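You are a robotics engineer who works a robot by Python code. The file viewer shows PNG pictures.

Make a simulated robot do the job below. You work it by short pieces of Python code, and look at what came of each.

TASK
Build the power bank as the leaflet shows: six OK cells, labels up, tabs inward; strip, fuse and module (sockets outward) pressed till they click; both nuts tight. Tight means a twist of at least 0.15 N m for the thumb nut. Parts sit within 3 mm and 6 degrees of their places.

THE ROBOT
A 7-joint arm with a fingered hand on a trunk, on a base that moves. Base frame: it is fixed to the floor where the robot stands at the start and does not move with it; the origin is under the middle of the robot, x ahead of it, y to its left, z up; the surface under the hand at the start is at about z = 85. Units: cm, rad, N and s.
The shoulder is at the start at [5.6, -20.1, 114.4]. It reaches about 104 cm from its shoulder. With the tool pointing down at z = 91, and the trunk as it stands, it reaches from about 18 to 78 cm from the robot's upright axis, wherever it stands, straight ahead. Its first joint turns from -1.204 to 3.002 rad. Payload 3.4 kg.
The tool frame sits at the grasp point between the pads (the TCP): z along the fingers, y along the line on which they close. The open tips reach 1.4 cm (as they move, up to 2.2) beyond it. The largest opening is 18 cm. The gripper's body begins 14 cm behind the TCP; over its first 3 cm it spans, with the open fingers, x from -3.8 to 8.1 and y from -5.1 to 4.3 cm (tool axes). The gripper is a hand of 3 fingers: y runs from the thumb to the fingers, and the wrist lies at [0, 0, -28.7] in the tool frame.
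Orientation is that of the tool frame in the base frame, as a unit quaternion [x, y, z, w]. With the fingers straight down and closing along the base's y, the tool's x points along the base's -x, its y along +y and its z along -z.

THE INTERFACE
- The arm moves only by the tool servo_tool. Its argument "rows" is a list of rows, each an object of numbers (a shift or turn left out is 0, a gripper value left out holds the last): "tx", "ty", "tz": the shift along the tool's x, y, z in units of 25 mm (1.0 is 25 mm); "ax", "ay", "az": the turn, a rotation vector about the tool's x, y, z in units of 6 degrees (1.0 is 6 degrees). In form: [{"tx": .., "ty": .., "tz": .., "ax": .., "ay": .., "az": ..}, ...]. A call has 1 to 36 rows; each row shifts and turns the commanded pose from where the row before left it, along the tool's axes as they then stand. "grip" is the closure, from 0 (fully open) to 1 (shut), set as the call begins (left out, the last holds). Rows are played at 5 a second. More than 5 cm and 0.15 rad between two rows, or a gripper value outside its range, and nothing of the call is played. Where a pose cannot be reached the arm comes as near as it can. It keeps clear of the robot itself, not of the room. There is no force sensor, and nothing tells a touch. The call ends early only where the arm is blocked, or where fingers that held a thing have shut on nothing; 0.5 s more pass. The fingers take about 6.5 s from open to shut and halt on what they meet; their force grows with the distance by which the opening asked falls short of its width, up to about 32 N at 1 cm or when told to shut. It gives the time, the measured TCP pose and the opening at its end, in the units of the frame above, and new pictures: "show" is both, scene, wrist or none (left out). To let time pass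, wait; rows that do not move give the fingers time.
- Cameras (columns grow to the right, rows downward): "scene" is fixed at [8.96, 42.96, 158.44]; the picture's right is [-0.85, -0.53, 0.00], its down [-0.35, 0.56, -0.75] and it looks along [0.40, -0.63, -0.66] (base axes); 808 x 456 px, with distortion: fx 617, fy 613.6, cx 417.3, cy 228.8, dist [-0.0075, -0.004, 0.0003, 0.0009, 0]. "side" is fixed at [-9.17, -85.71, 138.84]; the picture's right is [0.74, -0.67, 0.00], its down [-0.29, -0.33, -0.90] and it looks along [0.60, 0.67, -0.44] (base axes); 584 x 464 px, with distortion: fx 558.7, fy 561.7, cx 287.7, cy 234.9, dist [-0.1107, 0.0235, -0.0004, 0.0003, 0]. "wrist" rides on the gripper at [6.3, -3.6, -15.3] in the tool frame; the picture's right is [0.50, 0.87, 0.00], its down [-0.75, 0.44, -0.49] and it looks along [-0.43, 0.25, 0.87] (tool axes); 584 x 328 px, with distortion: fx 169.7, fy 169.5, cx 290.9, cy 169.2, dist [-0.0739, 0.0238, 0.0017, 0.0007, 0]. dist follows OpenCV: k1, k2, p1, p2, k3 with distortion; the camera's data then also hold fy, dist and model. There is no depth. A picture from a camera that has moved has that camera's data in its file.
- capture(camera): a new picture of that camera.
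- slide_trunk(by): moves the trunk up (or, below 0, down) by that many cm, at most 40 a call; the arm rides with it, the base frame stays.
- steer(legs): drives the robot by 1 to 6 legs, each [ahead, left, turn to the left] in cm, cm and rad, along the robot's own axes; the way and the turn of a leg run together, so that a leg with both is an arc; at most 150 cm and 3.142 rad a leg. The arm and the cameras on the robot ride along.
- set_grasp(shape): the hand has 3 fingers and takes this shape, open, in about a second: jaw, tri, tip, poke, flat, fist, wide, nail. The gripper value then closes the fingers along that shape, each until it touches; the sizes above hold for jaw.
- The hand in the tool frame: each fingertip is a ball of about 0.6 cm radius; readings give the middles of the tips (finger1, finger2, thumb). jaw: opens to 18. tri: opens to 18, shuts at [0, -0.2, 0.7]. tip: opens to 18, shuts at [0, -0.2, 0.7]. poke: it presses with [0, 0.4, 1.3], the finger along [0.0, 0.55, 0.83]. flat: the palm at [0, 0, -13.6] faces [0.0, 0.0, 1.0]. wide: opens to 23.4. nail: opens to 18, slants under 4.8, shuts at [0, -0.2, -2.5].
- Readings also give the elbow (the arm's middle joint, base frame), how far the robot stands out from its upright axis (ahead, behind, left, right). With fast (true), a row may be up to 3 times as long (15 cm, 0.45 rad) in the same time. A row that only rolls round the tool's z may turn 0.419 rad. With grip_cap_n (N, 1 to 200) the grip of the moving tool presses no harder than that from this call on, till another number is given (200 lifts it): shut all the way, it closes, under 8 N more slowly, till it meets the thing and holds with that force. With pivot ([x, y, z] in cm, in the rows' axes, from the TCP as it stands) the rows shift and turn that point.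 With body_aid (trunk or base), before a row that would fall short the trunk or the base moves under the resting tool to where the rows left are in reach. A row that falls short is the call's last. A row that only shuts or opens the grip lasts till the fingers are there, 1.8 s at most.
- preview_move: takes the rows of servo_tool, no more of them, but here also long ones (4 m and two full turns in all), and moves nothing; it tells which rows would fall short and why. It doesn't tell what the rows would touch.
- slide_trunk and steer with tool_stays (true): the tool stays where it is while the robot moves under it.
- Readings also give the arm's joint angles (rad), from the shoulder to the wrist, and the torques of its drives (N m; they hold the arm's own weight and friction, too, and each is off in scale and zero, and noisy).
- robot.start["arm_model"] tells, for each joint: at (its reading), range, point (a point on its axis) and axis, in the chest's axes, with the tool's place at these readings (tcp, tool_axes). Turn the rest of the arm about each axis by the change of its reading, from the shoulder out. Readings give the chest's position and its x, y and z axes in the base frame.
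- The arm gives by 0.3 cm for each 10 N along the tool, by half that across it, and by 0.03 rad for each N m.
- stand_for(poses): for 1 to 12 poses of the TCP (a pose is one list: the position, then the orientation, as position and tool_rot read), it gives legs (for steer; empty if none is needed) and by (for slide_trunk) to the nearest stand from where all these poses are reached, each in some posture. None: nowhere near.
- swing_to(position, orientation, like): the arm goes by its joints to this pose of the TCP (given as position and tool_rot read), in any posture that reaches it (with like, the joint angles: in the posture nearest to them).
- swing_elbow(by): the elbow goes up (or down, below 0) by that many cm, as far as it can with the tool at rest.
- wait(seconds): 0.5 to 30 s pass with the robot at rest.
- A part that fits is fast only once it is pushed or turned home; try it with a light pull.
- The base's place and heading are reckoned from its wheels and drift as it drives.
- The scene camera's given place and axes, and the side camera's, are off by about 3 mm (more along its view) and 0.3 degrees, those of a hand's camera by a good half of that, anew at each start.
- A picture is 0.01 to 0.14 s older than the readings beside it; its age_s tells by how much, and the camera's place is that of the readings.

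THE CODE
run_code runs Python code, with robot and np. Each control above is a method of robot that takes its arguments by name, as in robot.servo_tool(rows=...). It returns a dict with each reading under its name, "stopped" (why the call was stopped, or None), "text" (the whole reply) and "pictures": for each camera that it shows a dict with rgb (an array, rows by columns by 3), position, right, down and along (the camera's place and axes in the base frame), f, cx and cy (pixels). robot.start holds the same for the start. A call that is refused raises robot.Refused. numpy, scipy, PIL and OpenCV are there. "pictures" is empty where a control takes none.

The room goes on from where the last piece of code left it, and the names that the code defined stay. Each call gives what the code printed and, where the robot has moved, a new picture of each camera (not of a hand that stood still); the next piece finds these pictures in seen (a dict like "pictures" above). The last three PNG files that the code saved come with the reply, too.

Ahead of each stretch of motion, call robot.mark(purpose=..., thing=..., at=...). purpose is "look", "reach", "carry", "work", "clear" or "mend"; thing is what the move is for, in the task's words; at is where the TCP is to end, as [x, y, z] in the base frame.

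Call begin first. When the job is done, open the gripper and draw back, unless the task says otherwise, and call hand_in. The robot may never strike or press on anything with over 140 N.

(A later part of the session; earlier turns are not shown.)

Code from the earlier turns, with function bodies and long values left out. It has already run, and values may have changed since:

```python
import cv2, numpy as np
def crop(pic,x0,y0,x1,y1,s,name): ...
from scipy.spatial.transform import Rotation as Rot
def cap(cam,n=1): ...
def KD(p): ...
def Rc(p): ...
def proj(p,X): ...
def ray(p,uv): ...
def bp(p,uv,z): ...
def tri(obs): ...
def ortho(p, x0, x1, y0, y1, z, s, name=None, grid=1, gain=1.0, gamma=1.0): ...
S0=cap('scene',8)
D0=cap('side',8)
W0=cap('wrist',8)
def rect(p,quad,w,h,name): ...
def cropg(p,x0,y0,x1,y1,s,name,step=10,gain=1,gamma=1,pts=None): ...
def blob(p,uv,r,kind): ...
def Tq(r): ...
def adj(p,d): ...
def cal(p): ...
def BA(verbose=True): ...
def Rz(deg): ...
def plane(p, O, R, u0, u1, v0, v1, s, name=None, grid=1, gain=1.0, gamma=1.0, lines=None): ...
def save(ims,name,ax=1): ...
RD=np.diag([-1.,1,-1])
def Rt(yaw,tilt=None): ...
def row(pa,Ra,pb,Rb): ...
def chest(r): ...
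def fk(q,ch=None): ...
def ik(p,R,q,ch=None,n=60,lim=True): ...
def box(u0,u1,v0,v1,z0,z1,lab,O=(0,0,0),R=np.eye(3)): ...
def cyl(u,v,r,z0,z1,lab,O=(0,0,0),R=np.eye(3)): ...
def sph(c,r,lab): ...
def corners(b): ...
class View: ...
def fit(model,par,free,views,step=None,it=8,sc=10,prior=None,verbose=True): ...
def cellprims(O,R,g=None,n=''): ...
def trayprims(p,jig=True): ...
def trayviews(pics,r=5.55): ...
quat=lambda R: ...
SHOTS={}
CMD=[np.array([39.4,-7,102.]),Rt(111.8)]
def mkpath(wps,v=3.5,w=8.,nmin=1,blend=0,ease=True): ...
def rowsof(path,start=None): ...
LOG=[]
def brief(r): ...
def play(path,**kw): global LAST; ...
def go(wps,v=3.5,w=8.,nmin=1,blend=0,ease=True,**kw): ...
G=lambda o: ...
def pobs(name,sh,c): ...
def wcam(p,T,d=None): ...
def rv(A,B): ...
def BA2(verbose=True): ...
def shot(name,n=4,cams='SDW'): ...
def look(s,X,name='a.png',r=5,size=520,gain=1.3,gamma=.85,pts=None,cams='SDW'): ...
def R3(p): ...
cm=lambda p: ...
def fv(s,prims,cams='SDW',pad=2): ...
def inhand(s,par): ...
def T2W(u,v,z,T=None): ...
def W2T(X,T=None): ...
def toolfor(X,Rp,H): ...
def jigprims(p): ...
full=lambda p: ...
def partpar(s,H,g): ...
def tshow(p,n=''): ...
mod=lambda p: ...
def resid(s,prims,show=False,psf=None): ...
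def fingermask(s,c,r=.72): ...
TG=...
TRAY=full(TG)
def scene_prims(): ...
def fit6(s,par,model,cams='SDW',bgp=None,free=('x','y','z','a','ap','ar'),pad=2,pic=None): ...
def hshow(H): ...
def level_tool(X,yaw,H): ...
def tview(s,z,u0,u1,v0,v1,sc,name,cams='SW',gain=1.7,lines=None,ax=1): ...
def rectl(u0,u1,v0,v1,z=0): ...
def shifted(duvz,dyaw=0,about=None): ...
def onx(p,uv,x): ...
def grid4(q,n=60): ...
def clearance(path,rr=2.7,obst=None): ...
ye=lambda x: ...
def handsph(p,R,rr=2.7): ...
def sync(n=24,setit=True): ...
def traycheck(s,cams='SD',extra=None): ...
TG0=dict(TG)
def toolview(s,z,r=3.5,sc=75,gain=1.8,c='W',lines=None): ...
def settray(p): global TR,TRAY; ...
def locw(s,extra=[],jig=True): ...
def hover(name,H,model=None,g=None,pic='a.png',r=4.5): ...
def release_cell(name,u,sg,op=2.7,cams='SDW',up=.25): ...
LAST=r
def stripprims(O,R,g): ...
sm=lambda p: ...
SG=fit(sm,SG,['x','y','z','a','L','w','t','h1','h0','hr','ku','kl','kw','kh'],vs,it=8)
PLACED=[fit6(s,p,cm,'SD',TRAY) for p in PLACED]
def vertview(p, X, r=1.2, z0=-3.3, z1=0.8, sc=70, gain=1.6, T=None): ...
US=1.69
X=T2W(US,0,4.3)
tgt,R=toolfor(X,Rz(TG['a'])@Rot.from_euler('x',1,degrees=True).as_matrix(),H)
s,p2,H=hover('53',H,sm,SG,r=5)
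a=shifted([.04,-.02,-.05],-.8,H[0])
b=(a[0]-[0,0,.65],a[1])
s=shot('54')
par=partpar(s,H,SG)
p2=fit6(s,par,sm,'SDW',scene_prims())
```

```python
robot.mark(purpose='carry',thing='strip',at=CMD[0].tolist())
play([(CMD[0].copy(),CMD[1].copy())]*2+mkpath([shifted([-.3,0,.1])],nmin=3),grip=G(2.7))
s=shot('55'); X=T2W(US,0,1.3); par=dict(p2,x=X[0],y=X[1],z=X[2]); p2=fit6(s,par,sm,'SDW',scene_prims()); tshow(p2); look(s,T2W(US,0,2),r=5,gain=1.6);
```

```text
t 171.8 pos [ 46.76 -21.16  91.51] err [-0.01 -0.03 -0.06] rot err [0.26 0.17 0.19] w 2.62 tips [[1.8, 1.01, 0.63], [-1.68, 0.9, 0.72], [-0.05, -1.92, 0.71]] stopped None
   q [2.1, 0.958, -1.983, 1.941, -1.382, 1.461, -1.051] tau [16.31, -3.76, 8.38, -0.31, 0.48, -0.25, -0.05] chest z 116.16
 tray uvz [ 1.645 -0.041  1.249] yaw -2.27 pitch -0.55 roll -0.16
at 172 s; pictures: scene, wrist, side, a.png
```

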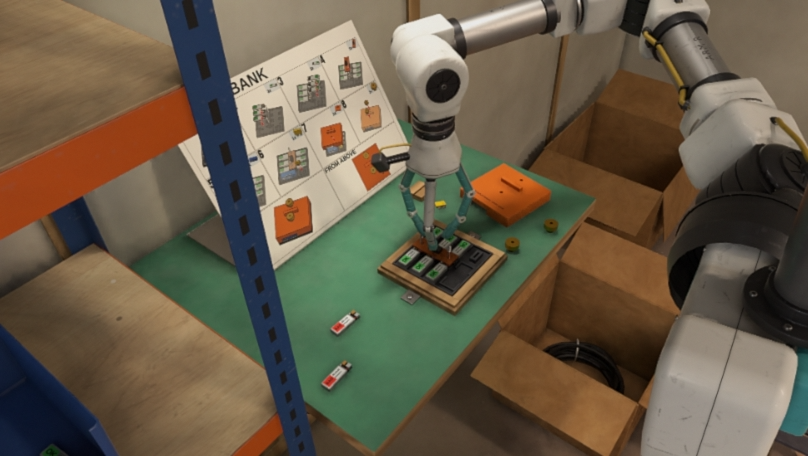

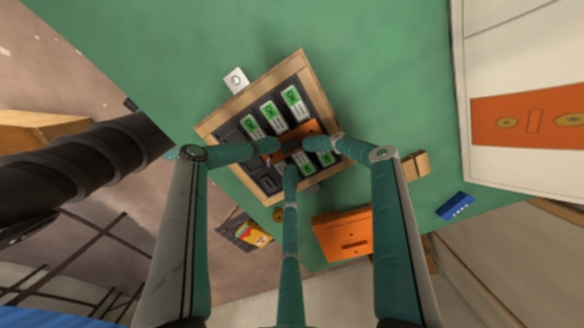

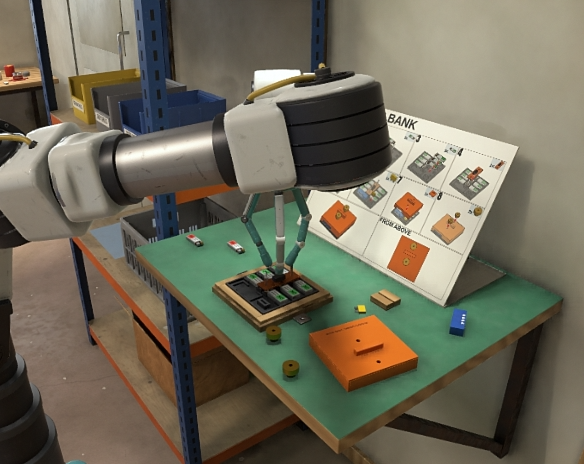

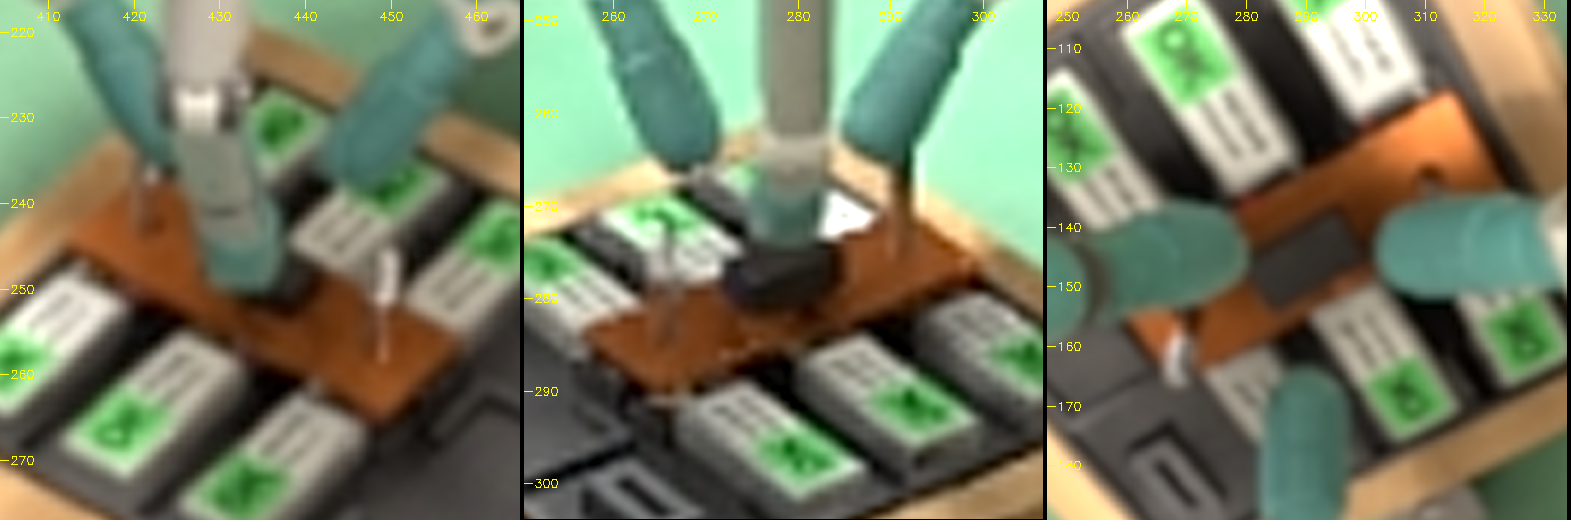

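```python
R=Rt(TG['a']+180-1); g=np.array([p2['x'],p2['y'],p2['z']+1.42])+R@[0,.17,0]
robot.mark(purpose='work',thing='strip',at=(g-[0,0,.2]).tolist())
go([(g+[0,0,2.0],R),(g,R,.6)],blend=.2)
go([(g,None)],grip=1.0,grip_cap_n=8)
go([(g-[0,0,.85],None)],v=.2)
s=shot('56'); p2=fit6(s,dict(p2,z=p2['z']-.1),sm,'SDW',scene_prims()); tshow(p2); print(s['M']-CMD[0]); look(s,T2W(US,0,2),r=5,gain=1.6);
```

```text
t 174.1 pos [ 46.7  -21.51  89.39] err [ 0.01 -0.09 -0.01] rot err [-0.11  0.01  0.16] w 2.65 tips [[1.76, 1.03, 0.72], [-1.68, 0.9, 0.72], [0.03, -2.05, 0.71]] stopped None
   q [2.061, 0.991, -1.991, 1.953, -1.415, 1.412, -0.564] tau [15.43, -4.12, 8.89, 0.97, 0.65, -0.33, -0.09] chest z 116.16
t 175.6 pos [ 46.65 -21.56  89.33] err [-0.04 -0.14 -0.07] rot err [-0.11  0.01  0.16] w 1.38 tips [[0.62, 0.64, 0.67], [-0.76, 0.73, 0.63], [-0.07, -1.32, 0.72]] stopped None
   q [2.061, 0.991, -1.991, 1.953, -1.417, 1.412, -0.564] tau [16.77, -4.16, 9.98, 0.23, 1.31, -0.77, -0.11] chest z 116.1
t 177.1 pos [ 46.74 -21.58  89.16] err [ 0.05 -0.16  0.61] rot err [-0.01 -0.11  0.27] w 1.38 tips [[0.68, 0.71, 0.57], [-0.76, 0.73, 0.63], [0.01, -1.4, 0.57]] stopped None
   q [2.054, 0.99, -1.991, 1.951, -1.421, 1.407, -0.564] tau [11.01, -4.12, 5.45, 1.14, 0.49, -1.53, -0.16] chest z 116.16
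 tray uvz [ 1.636 -0.062  1.128] yaw -0.35 pitch -0.24 roll 0.26
[ 0.06104869 -0.17474734  0.66769101]
at 177 s; pictures: scene, wrist, side, a.png
```

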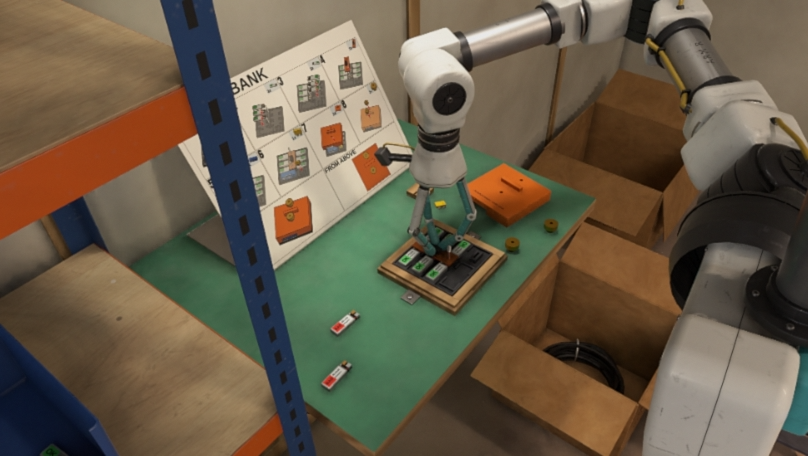

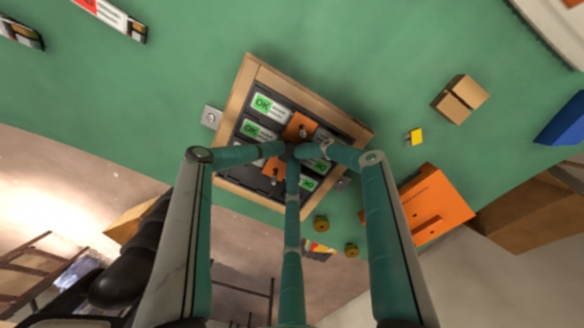

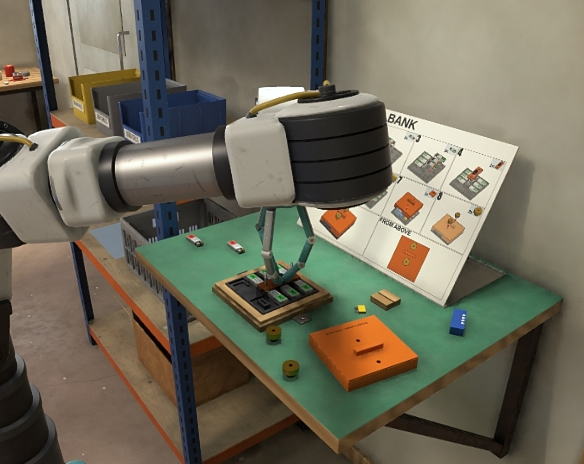

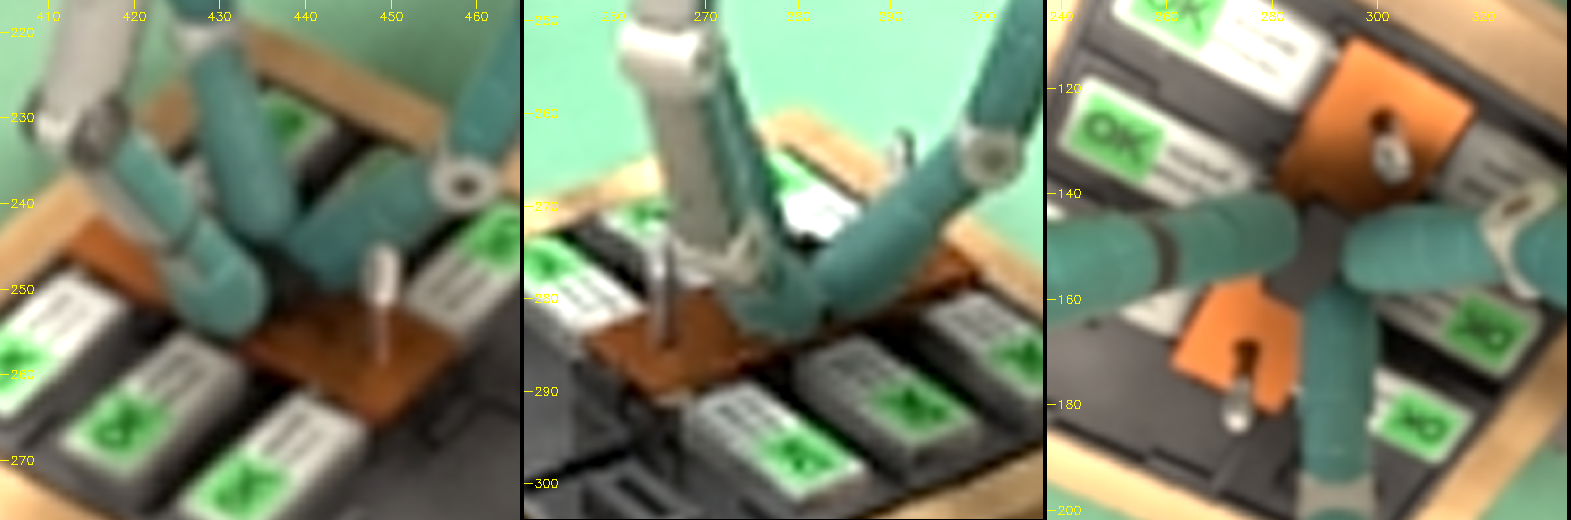

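```python
def force(r,r0):
    t,Rr,P,A=fk(np.array(r['joint angles']),chest(r)); J=np.cross(A,t-P)/100
    return np.linalg.lstsq(J,-(np.array(r['joint torques'])-r0['joint torques']),rcond=None)[0].round(1)
R_free=LOG[-3][2]
go([(CMD[0]+[.03,-.1,-.7],None)],v=.2)
s=shot('57'); p2=fit6(s,p2,sm,'SDW',scene_prims()); tshow(p2); print(s['M']-CMD[0],force(LAST,R_free)); look(s,T2W(US,0,2),r=5,gain=1.6);
```

```text
t 178.5 pos [ 46.68 -21.37  89.15] err [-0.04  0.15  1.3 ] rot err [ 0.33 -0.25  0.16] w 1.54 tips [[0.47, 0.77, 0.53], [-0.53, 0.77, 0.54], [0.01, -1.07, 0.58]] stopped None
   q [2.051, 0.99, -2.002, 1.946, -1.421, 1.391, -0.571] tau [6.88, -4.18, 0.08, 0.85, -0.93, -0.9, -0.15] chest z 116.42
 tray uvz [ 1.555 -0.018  1.181] yaw -0.22 pitch -0.31 roll -0.79
[-0.0351218   0.14712434  1.34035182] [-2.4  0.7 23.8]
at 179 s; pictures: scene, wrist, side, a.png
```

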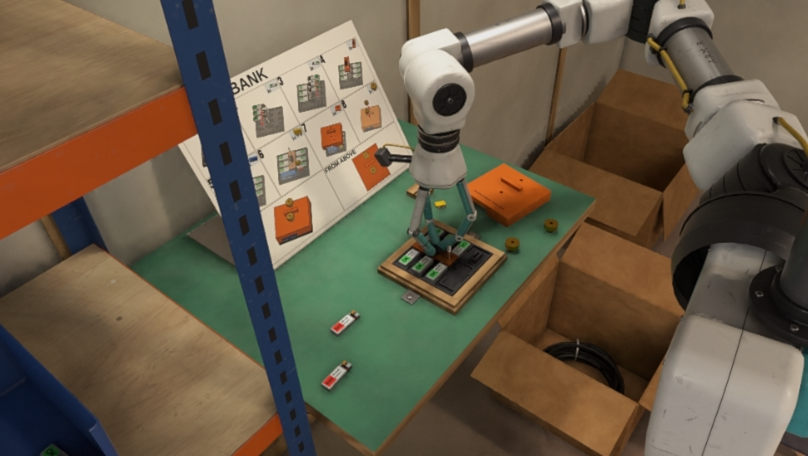

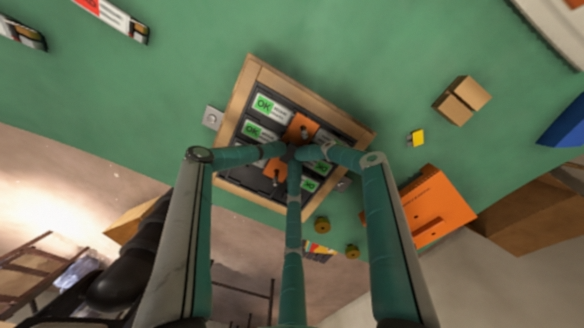

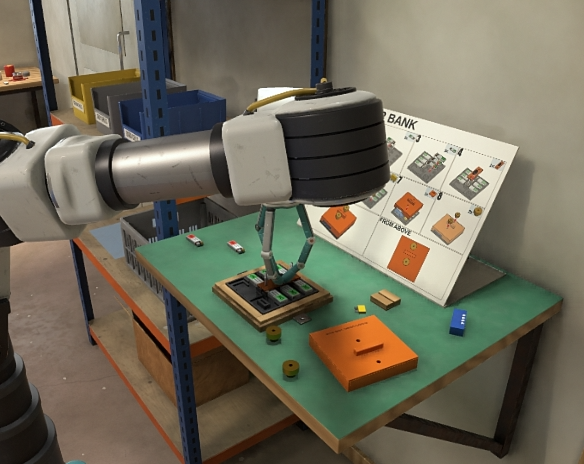

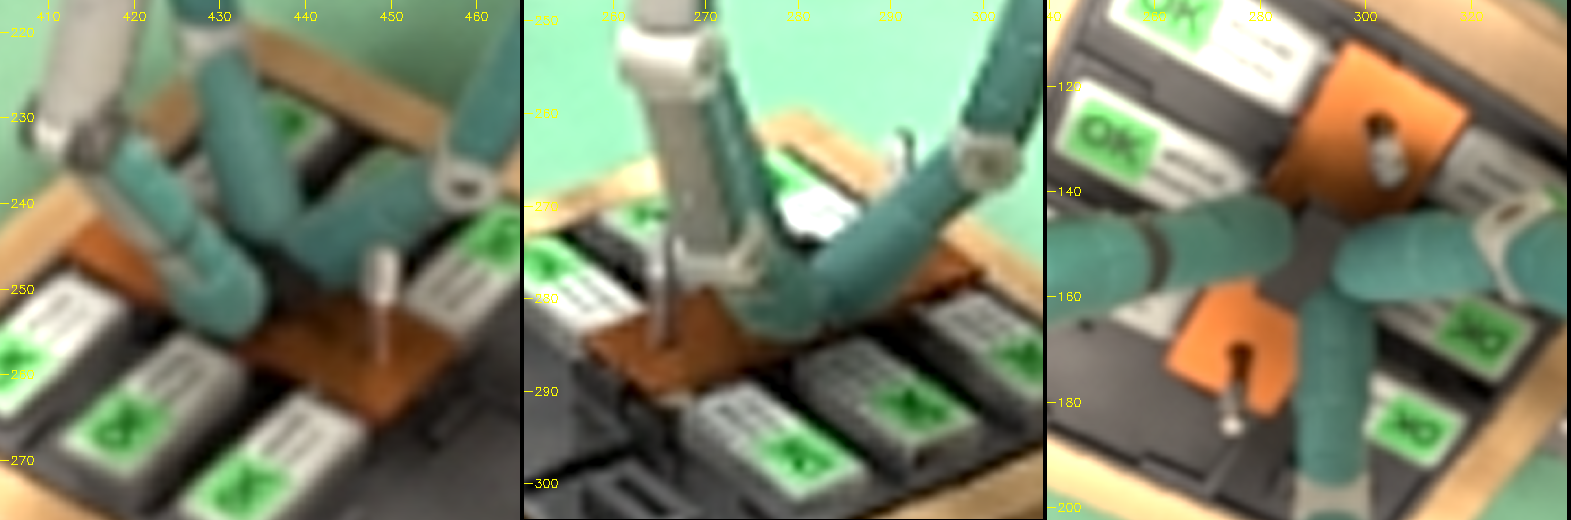

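```python
go([(np.r_[g[:2]+[0,-.08],89.75],None)],v=.35)
s=shot('58'); print(s['M']-CMD[0],force(LAST,R_free))
for k in ('55','56','57','58'): tshow(fit6(SHOTS[k],p2,sm,'SD',scene_prims()),k)
save([look(SHOTS[k],T2W(US,0,1),None,r=7.5,gain=1.5,cams='SD',size=640) for k in ('57','58')],'a.png',0);
```

```text
t 180.5 pos [ 46.74 -21.6   89.65] err [ 0.05 -0.1  -0.1 ] rot err [0.   0.   0.16] w 1.36 tips [[0.44, 0.7, 0.61], [-0.54, 0.64, 0.59], [-0.03, -1.38, 0.72]] stopped None
   q [2.063, 0.991, -1.993, 1.953, -1.412, 1.414, -0.565] tau [17.5, -3.54, 10.0, -0.46, 0.89, -0.19, -0.09] chest z 116.34
[ 0.06770254 -0.13648264  0.04010696] [-1.2  2.  -4.2]
55 tray uvz [ 1.636 -0.035  1.241] yaw -1.97 pitch -0.41 roll -0.24
56 tray uvz [ 1.601 -0.006  1.158] yaw -0.17 pitch -0.68 roll -0.13
57 tray uvz [ 1.658 -0.027  1.115] yaw -1.44 pitch -0.50 roll -0.59
58 tray uvz [1.671 0.07  1.493] yaw -2.29 pitch -2.16 roll 1.54
at 181 s; pictures: scene, wrist, side, a.png
```

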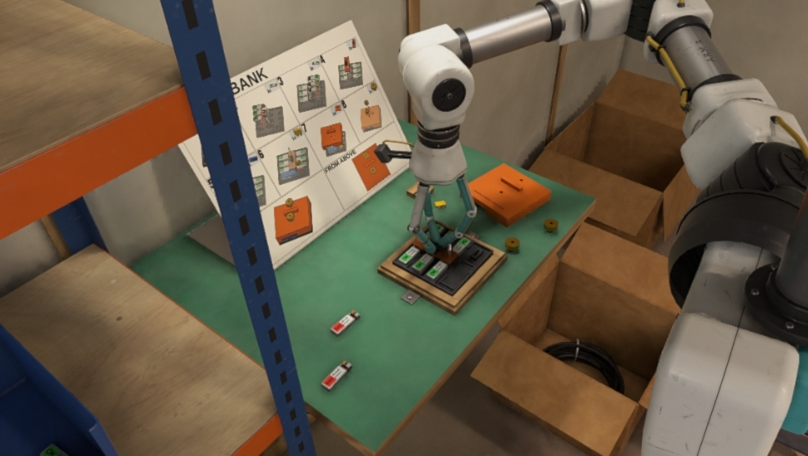

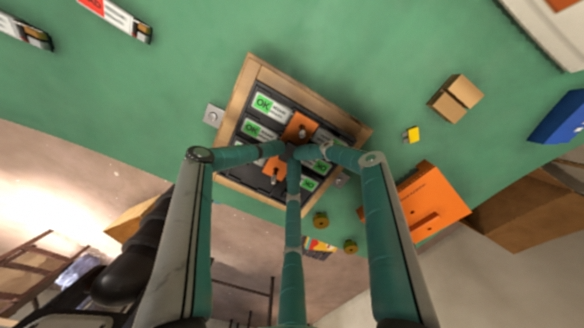

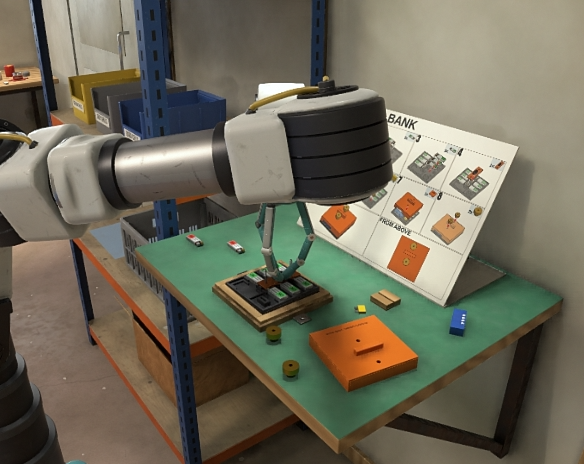

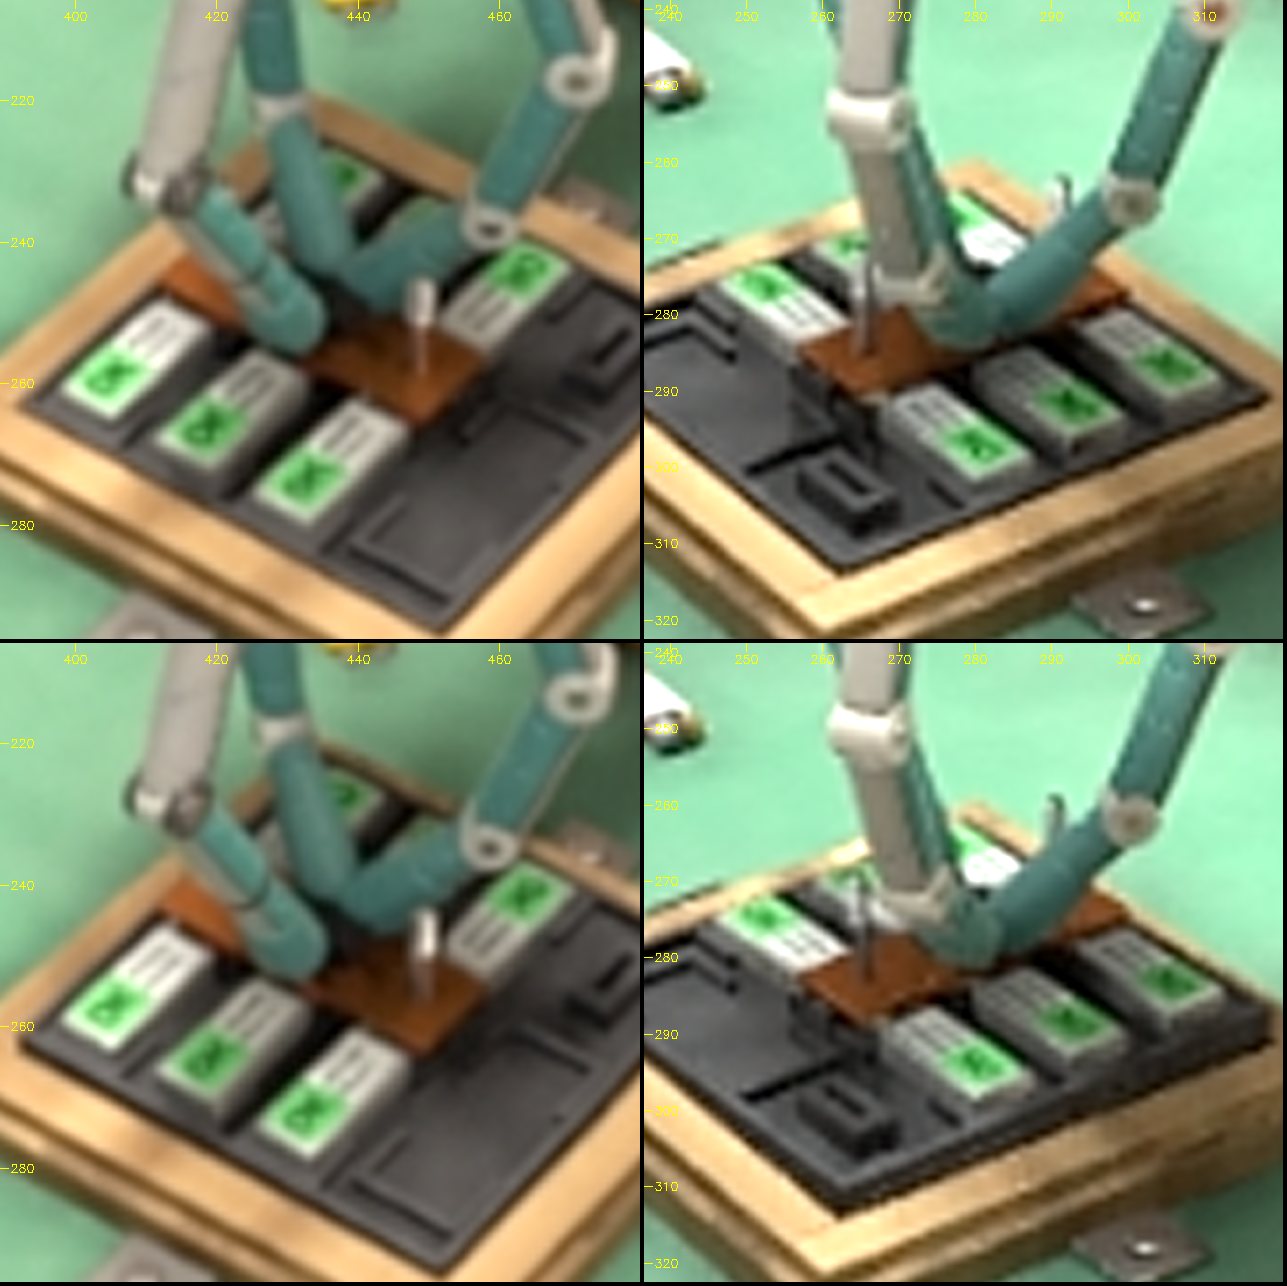

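```python
go([(np.r_[CMD[0][:2],89.12],None)],v=.25)
robot.mark(purpose='clear',thing='strip',at=(CMD[0]+[0,0,.4]).tolist())
play([(CMD[0]+[0,0,.1],CMD[1].copy())]*3+[(CMD[0]+[0,0,.25],CMD[1].copy()),(CMD[0]+[0,0,.4],CMD[1].copy())],grip=G(3.0))
s=shot('59'); PS=fit6(s,p2,sm,'SDW',scene_prims()); tshow(PS)
MG=dict(x=61.7,y=-48.6,z=86.7,a=28.,L=2.7,w=1.05,h=1.6,lv=-.72,lp=.78,ls=.16,l0=0.,ap=0,ar=0)
def modprims(O,R,g):
    B=lambda *a: box(*a,O=O,R=R)
    return [B(-g['L'],g['L'],-g['w'],g['w'],-g['h'],0,'mo')]+[B(g['l0']+k*g['lp']-g['ls'],g['l0']+k*g['lp']+g['ls'],g['lv']-g['ls'],g['lv']+g['ls'],0,.04,('led',)*3) for k in (-1.5,-.5,.5,1.5)]
mm=lambda p: modprims([p['x'],p['y'],p['z']],R3(p),p)
pics=[S0,D0]+[SHOTS[k]['W'] for k in ('21','51','52','3')]
vs=[View(p,mm(MG),pad=5) for p in pics]
MG=fit(mm,MG,'xyza',vs,it=10); vs=[View(p,mm(MG),pad=4) for p in pics]; MG=fit(mm,MG,['x','y','z','a','L','w','h','lv','lp','l0'],vs,it=10)
X=[MG['x'],MG['y'],MG['z']-.7]
save([save([look(SHOTS[k],X,None,r=5,cams=c,size=500,gain=1.6) for k,c in kk],None) for kk in ([('0','S'),('0','D'),('21','W')],[('51','W'),('52','W'),('3','W')])],'a.png',0)
save([v.resid(mm(MG),3) for v in vs],'b.png',0)
save([tview(SHOTS[k],.38,-6.5,-1.5,-6,6.5,62,None,c,2.2) for k,c in (('49','SD'),('7','WS'),('18','WS'))],'c.png',0);
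```

```text
t 181.9 pos [ 46.74 -21.54  89.16] err [ 0.05 -0.04  0.04] rot err [0.01 0.11 0.16] w 1.31 tips [[0.44, 0.7, 0.61], [-0.6, 0.64, 0.55], [-0.03, -1.38, 0.72]] stopped None
   q [2.053, 0.99, -1.995, 1.951, -1.421, 1.407, -0.565] tau [15.84, -3.66, 9.38, 0.15, 0.64, -0.5, -0.04] chest z 116.35
t 184.3 pos [ 46.65 -21.68  89.52] err [-0.04 -0.18  0.  ] rot err [0.01 0.11 0.16] w 3.08 tips [[1.87, 1.18, 0.84], [-1.83, 1.16, 0.68], [0.09, -2.05, 0.69]] stopped None
   q [2.058, 0.995, -1.991, 1.953, -1.417, 1.412, -0.565] tau [16.56, -3.06, 9.07, -0.08, 0.76, -0.18, -0.14] chest z 116.34
 tray uvz [1.664 0.02  1.129] yaw -0.24 pitch 0.14 roll -0.11
{'x': 62.29, 'y': -48.593, 'z': 86.615, 'a': 27.598} rms 6.9
{'x': 62.296, 'y': -48.591, 'z': 86.578, 'a': 27.242, 'L': 2.776, 'w': 1.119, 'h': 1.399, 'lv': -0.758, 'lp': 0.798, 'l0': 0.01} rms 5.2
at 184 s; pictures: scene, wrist, side, a.png, b.png, c.png
```

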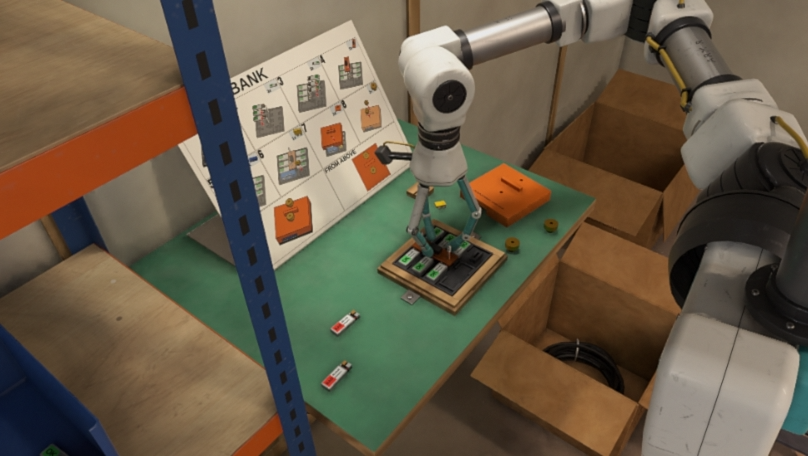

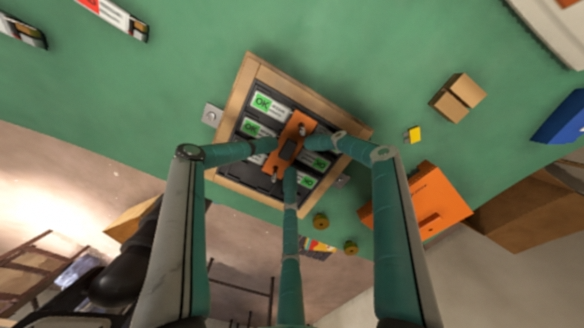

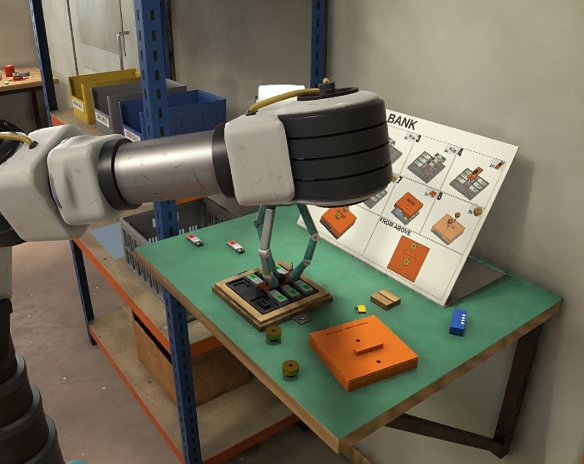

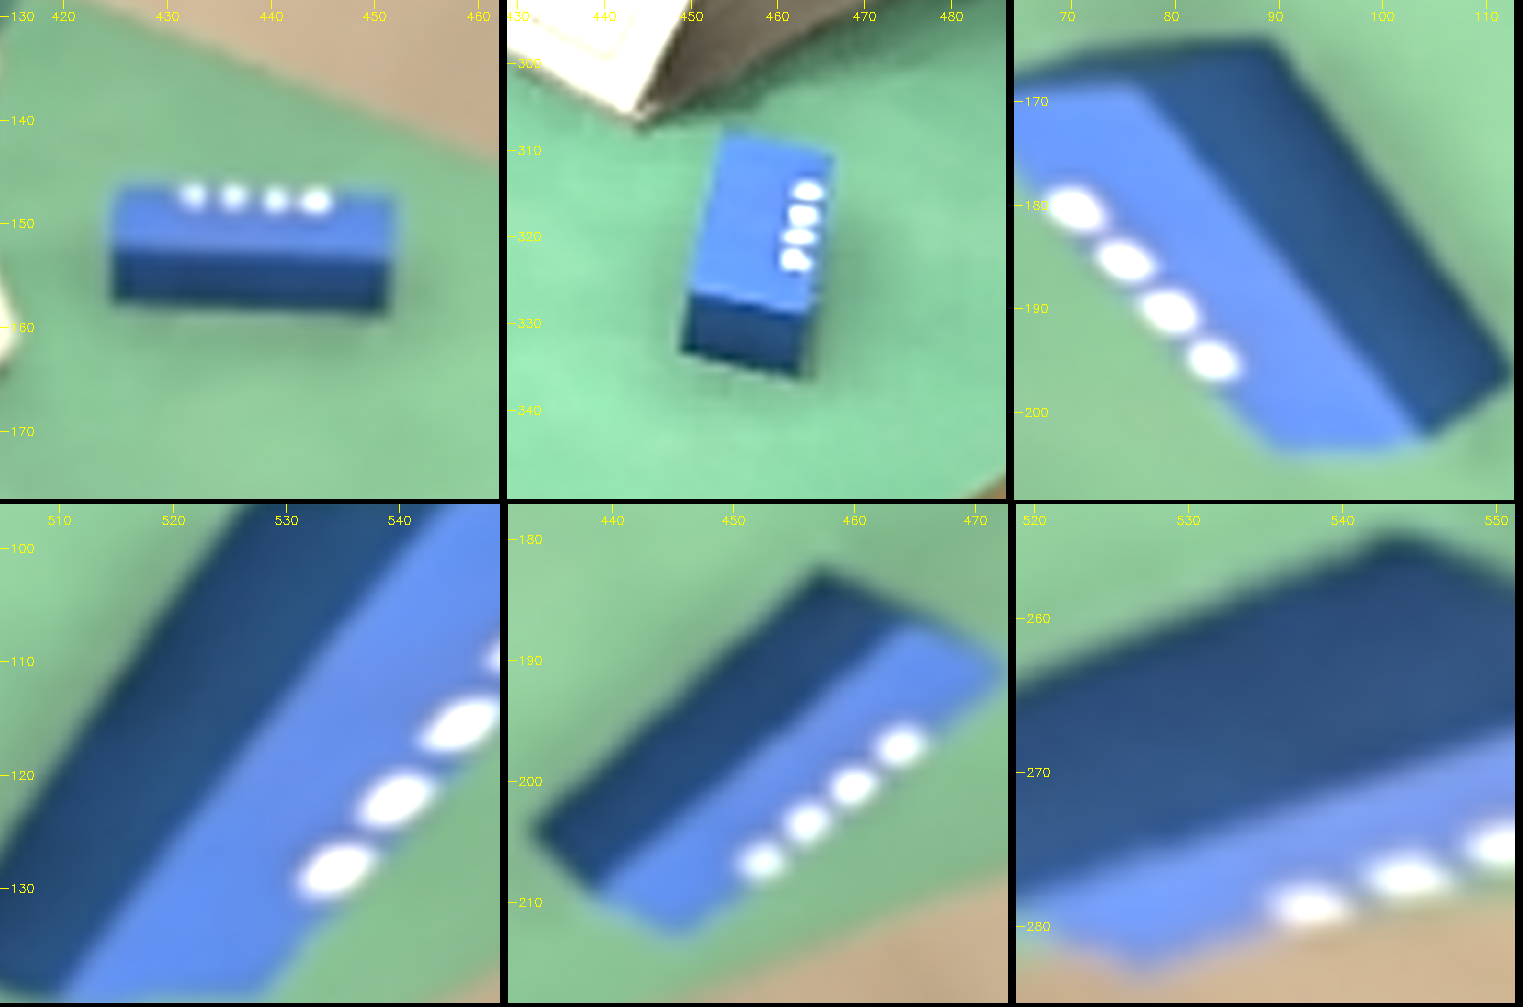

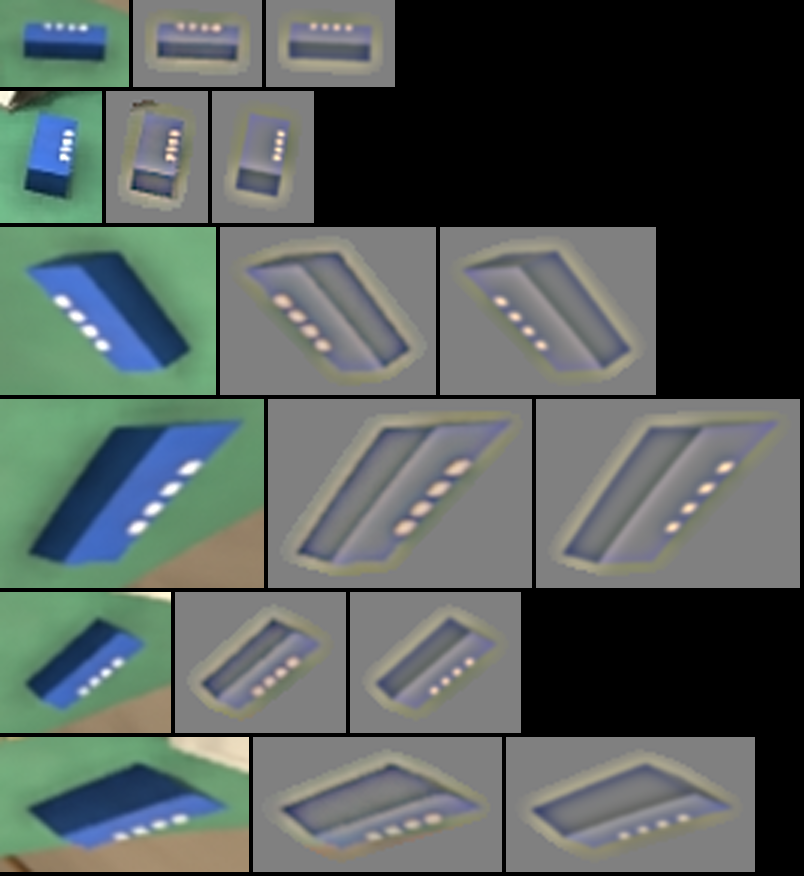

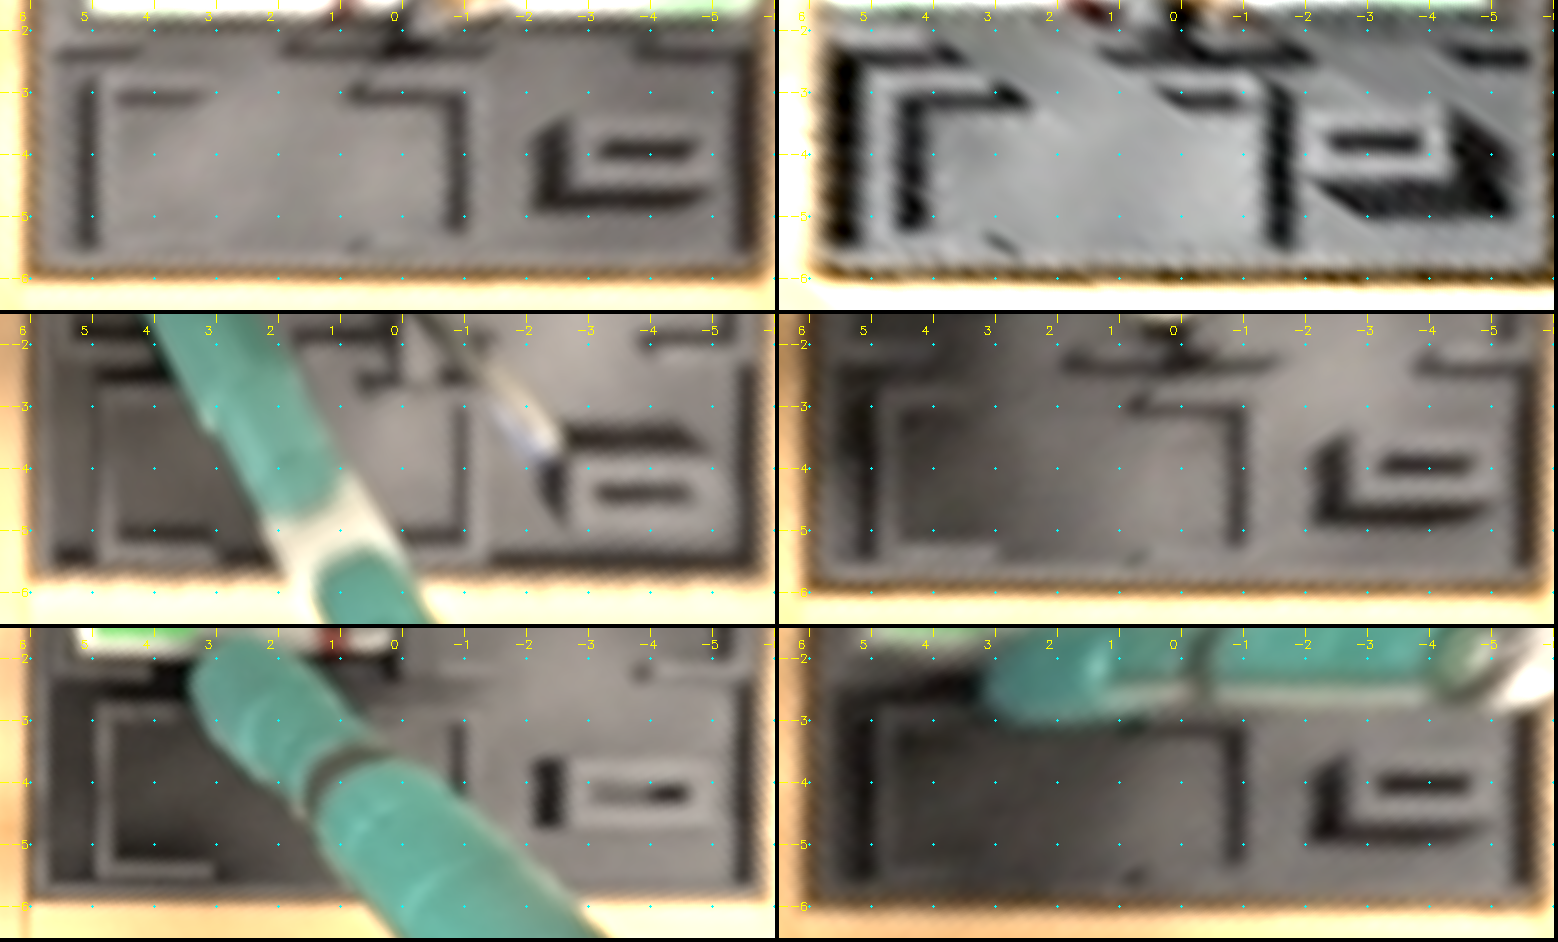

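```python
_tp=trayprims
def trayprims(p,jig=False):
    O=[p['x'],p['y'],p['z']]; R=Rz(p['a']); B=lambda *a: box(*a,O=O,R=R); wl=('wu','wv','floor'); tw=p['tw']
    return _tp(p,False)+[B(p['mu0']-tw,p['mu0'],p['mv0'],p['mv0']+p['mlw'],0,p['mh'],wl),B(p['mu0']-tw,p['mu0'],p['mv1']-p['mlw'],p['mv1'],0,p['mh'],wl)]
T1=dict(TG0,mu0=-5.28,tw=.28)
for pics in ([S0,D0,W0,wcam(SHOTS['1']['W'],SHOTS['1']['TT'])],):
    vs=[View(p,[box(-5.5,-2.5,-5.3,5.3,0,.4,'x',T2W(0,0,0,T1),Rz(T1['a']))],pad=0) for p in pics]
    T1=fit(lambda p: trayprims(p)+jigprims(TG0),T1,['mu0','mu1','mv0','mv1','mh','tw','fu','fv','fw','fl','fh','fsw','fsl'],vs,it=5,sc=8)
TG.update({k:T1[k] for k in ['mu1','mv0','mv1','mh','fu','fv','fw','fl','fh','fsw','fsl']},mu0=-5.28)
PARTS={'strip':(sm,PS)}
def scene_prims(): return TRAY+sum([cellprims([p['x'],p['y'],p['z']],R3(p),p,'c%d'%i) for i,p in enumerate(PLACED)],[])+sum([m(p) for m,p in PARTS.values()],[])
settray(TG)
R=Rt(MG['a']+180); g=np.array([MG['x'],MG['y'],MG['z']+.7-.42])+R@[-.3,.6,0]
wp=[(CMD[0]+[0,0,3.5],None,1.4),([53,-33,94],Rt(190)),(g+[0,0,4.5],R),(g+[0,0,1.5],R,1.2)]
print(clearance(mkpath(wp,v=2.8,blend=1)+[(g,R)],3))
robot.mark(purpose='reach',thing='module',at=g.tolist())
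go(wp[:1],ease=True)
go(wp[1:],v=3,blend=1,grip=G(4.7))
s=shot('60'); p2=fit6(s,MG,mm,'W',free='xya'); print(p2['x'],p2['y'],p2['a']); hshow(inhand(s,p2)); look(s,g,r=6);
```

```text
{'mu0': -5.209, 'mu1': -2.99, 'mv0': -1.014, 'mv1': 4.637, 'mh': 0.333, 'tw': 0.317, 'fu': -4.127, 'fv': -3.612, 'fw': 0.593, 'fl': 1.207, 'fh': 0.734, 'fsw': 0.154, 'fsl': 0.724} rms 7.0
{'leaflet': (3.38, 13, 7), 'shelf': (28.57, 1, 63), 'wall': (15.52, 17, 15)}
t 185.7 pos [ 46.58 -21.54  93.07] err [-0.11 -0.04  0.05] rot err [0.01 0.11 0.16] w 3.07 tips [[1.89, 0.99, 0.74], [-1.83, 1.16, 0.68], [0.09, -2.05, 0.69]] stopped None
   q [2.101, 0.997, -1.951, 1.946, -1.368, 1.478, -0.574] tau [16.39, -4.06, 9.28, -0.52, 0.85, -0.12, -0.17] chest z 116.35
t 189.4 pos [ 62.32 -49.45  88.27] err [ 0.02 -0.19 -0.09] rot err [-0.17  0.2   0.16] w 4.77 tips [[2.65, 1.44, 0.69], [-2.63, 1.38, 0.72], [0.01, -3.01, 0.72]] stopped None
   q [1.939, 1.044, -1.988, 1.075, -1.375, 1.47, -2.054] tau [18.27, -3.53, 8.98, 0.0, 0.73, -0.29, -0.05] chest z 116.22
62.24404389659783 -48.591274101124526 26.42673802707545
in hand [ 0.273 -0.673  1.779] [178.99  -0.24   0.13]
at 189 s; pictures: scene, wrist, side, a.png
```

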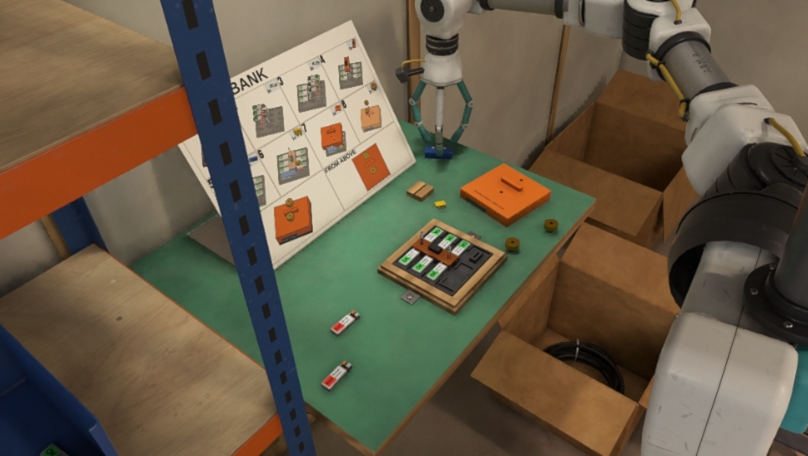

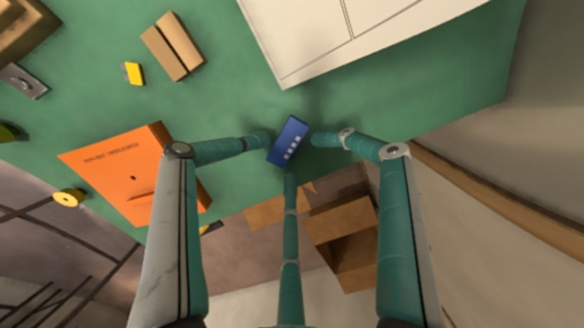

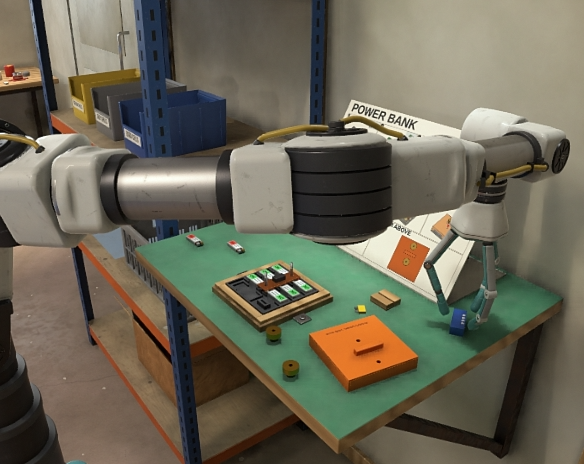

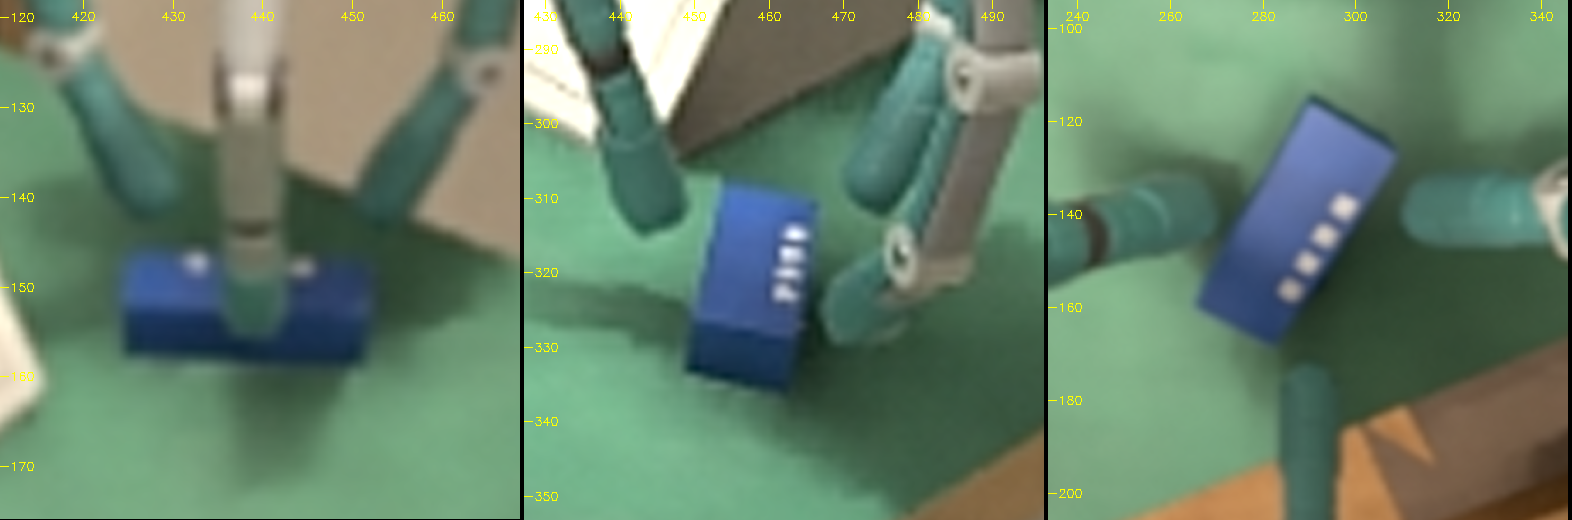

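```python
PLACED=[fit6(s,p,cm,'SD',TRAY+sm(PS),free='xyza') for p in PLACED]
for p in PLACED: tshow(p)
PS=fit6(s,PS,sm,'SD',scene_prims()[:-4]); tshow(PS,'strip'); PARTS['strip']=(sm,PS)
settray(traycheck(s,'SD')); settray(traycheck(s,'SD'))
R=Rt(26.8+180)
go([(g,R)],v=.5)
go([(g,None)],grip=1.0,grip_cap_n=8)
s=shot('61'); ty=np.array(LAST['fingertips'])[:,1]; par=partpar(s,(np.array([.3,(ty[:2].mean()+ty[2])/2,.28]),RD@Rz(180)),MG); p2=fit6(s,par,mm,'SDW'); H=inhand(s,p2); hshow(H); print(p2['z'])
save([look(s,g-[0,0,.6],None,r=4.5,cams='DW'),toolview(s,.3,5,52)],'b.png');
```

```text
tray uvz [1.656 2.861 0.87 ] yaw -90.00 pitch -0.51 roll 4.53
 tray uvz [4.453 2.882 0.856] yaw -89.99 pitch -0.41 roll 4.96
 tray uvz [-1.135  2.867  0.866] yaw -90.27 pitch -1.15 roll 4.37
 tray uvz [ 1.578 -2.862  0.859] yaw 90.02 pitch -0.00 roll -3.20
 tray uvz [-1.141 -2.895  0.845] yaw 90.08 pitch -0.17 roll -3.03
 tray uvz [ 4.417 -2.892  0.852] yaw 89.02 pitch -0.12 roll -4.61
strip tray uvz [1.683 0.004 1.165] yaw -0.19 pitch -0.09 roll -0.54
tray moved by uv [0.012 0.026 0.   ] -0.11
tray moved by uv [ 0.001 -0.     0.   ] -0.0
t 190.7 pos [ 62.27 -49.25  86.76] err [-0.03  0.01 -0.1 ] rot err [-0.16  0.2   0.02] w 4.77 tips [[2.65, 1.44, 0.69], [-2.63, 1.38, 0.72], [0.01, -3.01, 0.72]] stopped None
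   q [1.909, 1.044, -1.986, 1.073, -1.374, 1.443, -2.046] tau [18.33, -3.88, 8.57, -0.58, 0.7, -0.3, -0.14] chest z 116.22
t 193.5 pos [ 62.27 -49.24  86.75] err [-0.03  0.02 -0.11] rot err [-0.25  0.06  0.02] w 2.42 tips [[0.88, 0.49, 0.4], [-0.18, 0.71, 0.59], [-0.05, -2.38, 0.75]] stopped None
   q [1.909, 1.042, -1.986, 1.075, -1.374, 1.443, -2.046] tau [18.94, -2.87, 8.4, -0.1, 0.78, -0.2, -0.11] chest z 116.22
in hand [ 0.437 -1.087  0.006] [-168.36   -0.98  -13.22]
86.81980220340658
at 194 s; pictures: scene, wrist, side, b.png
```

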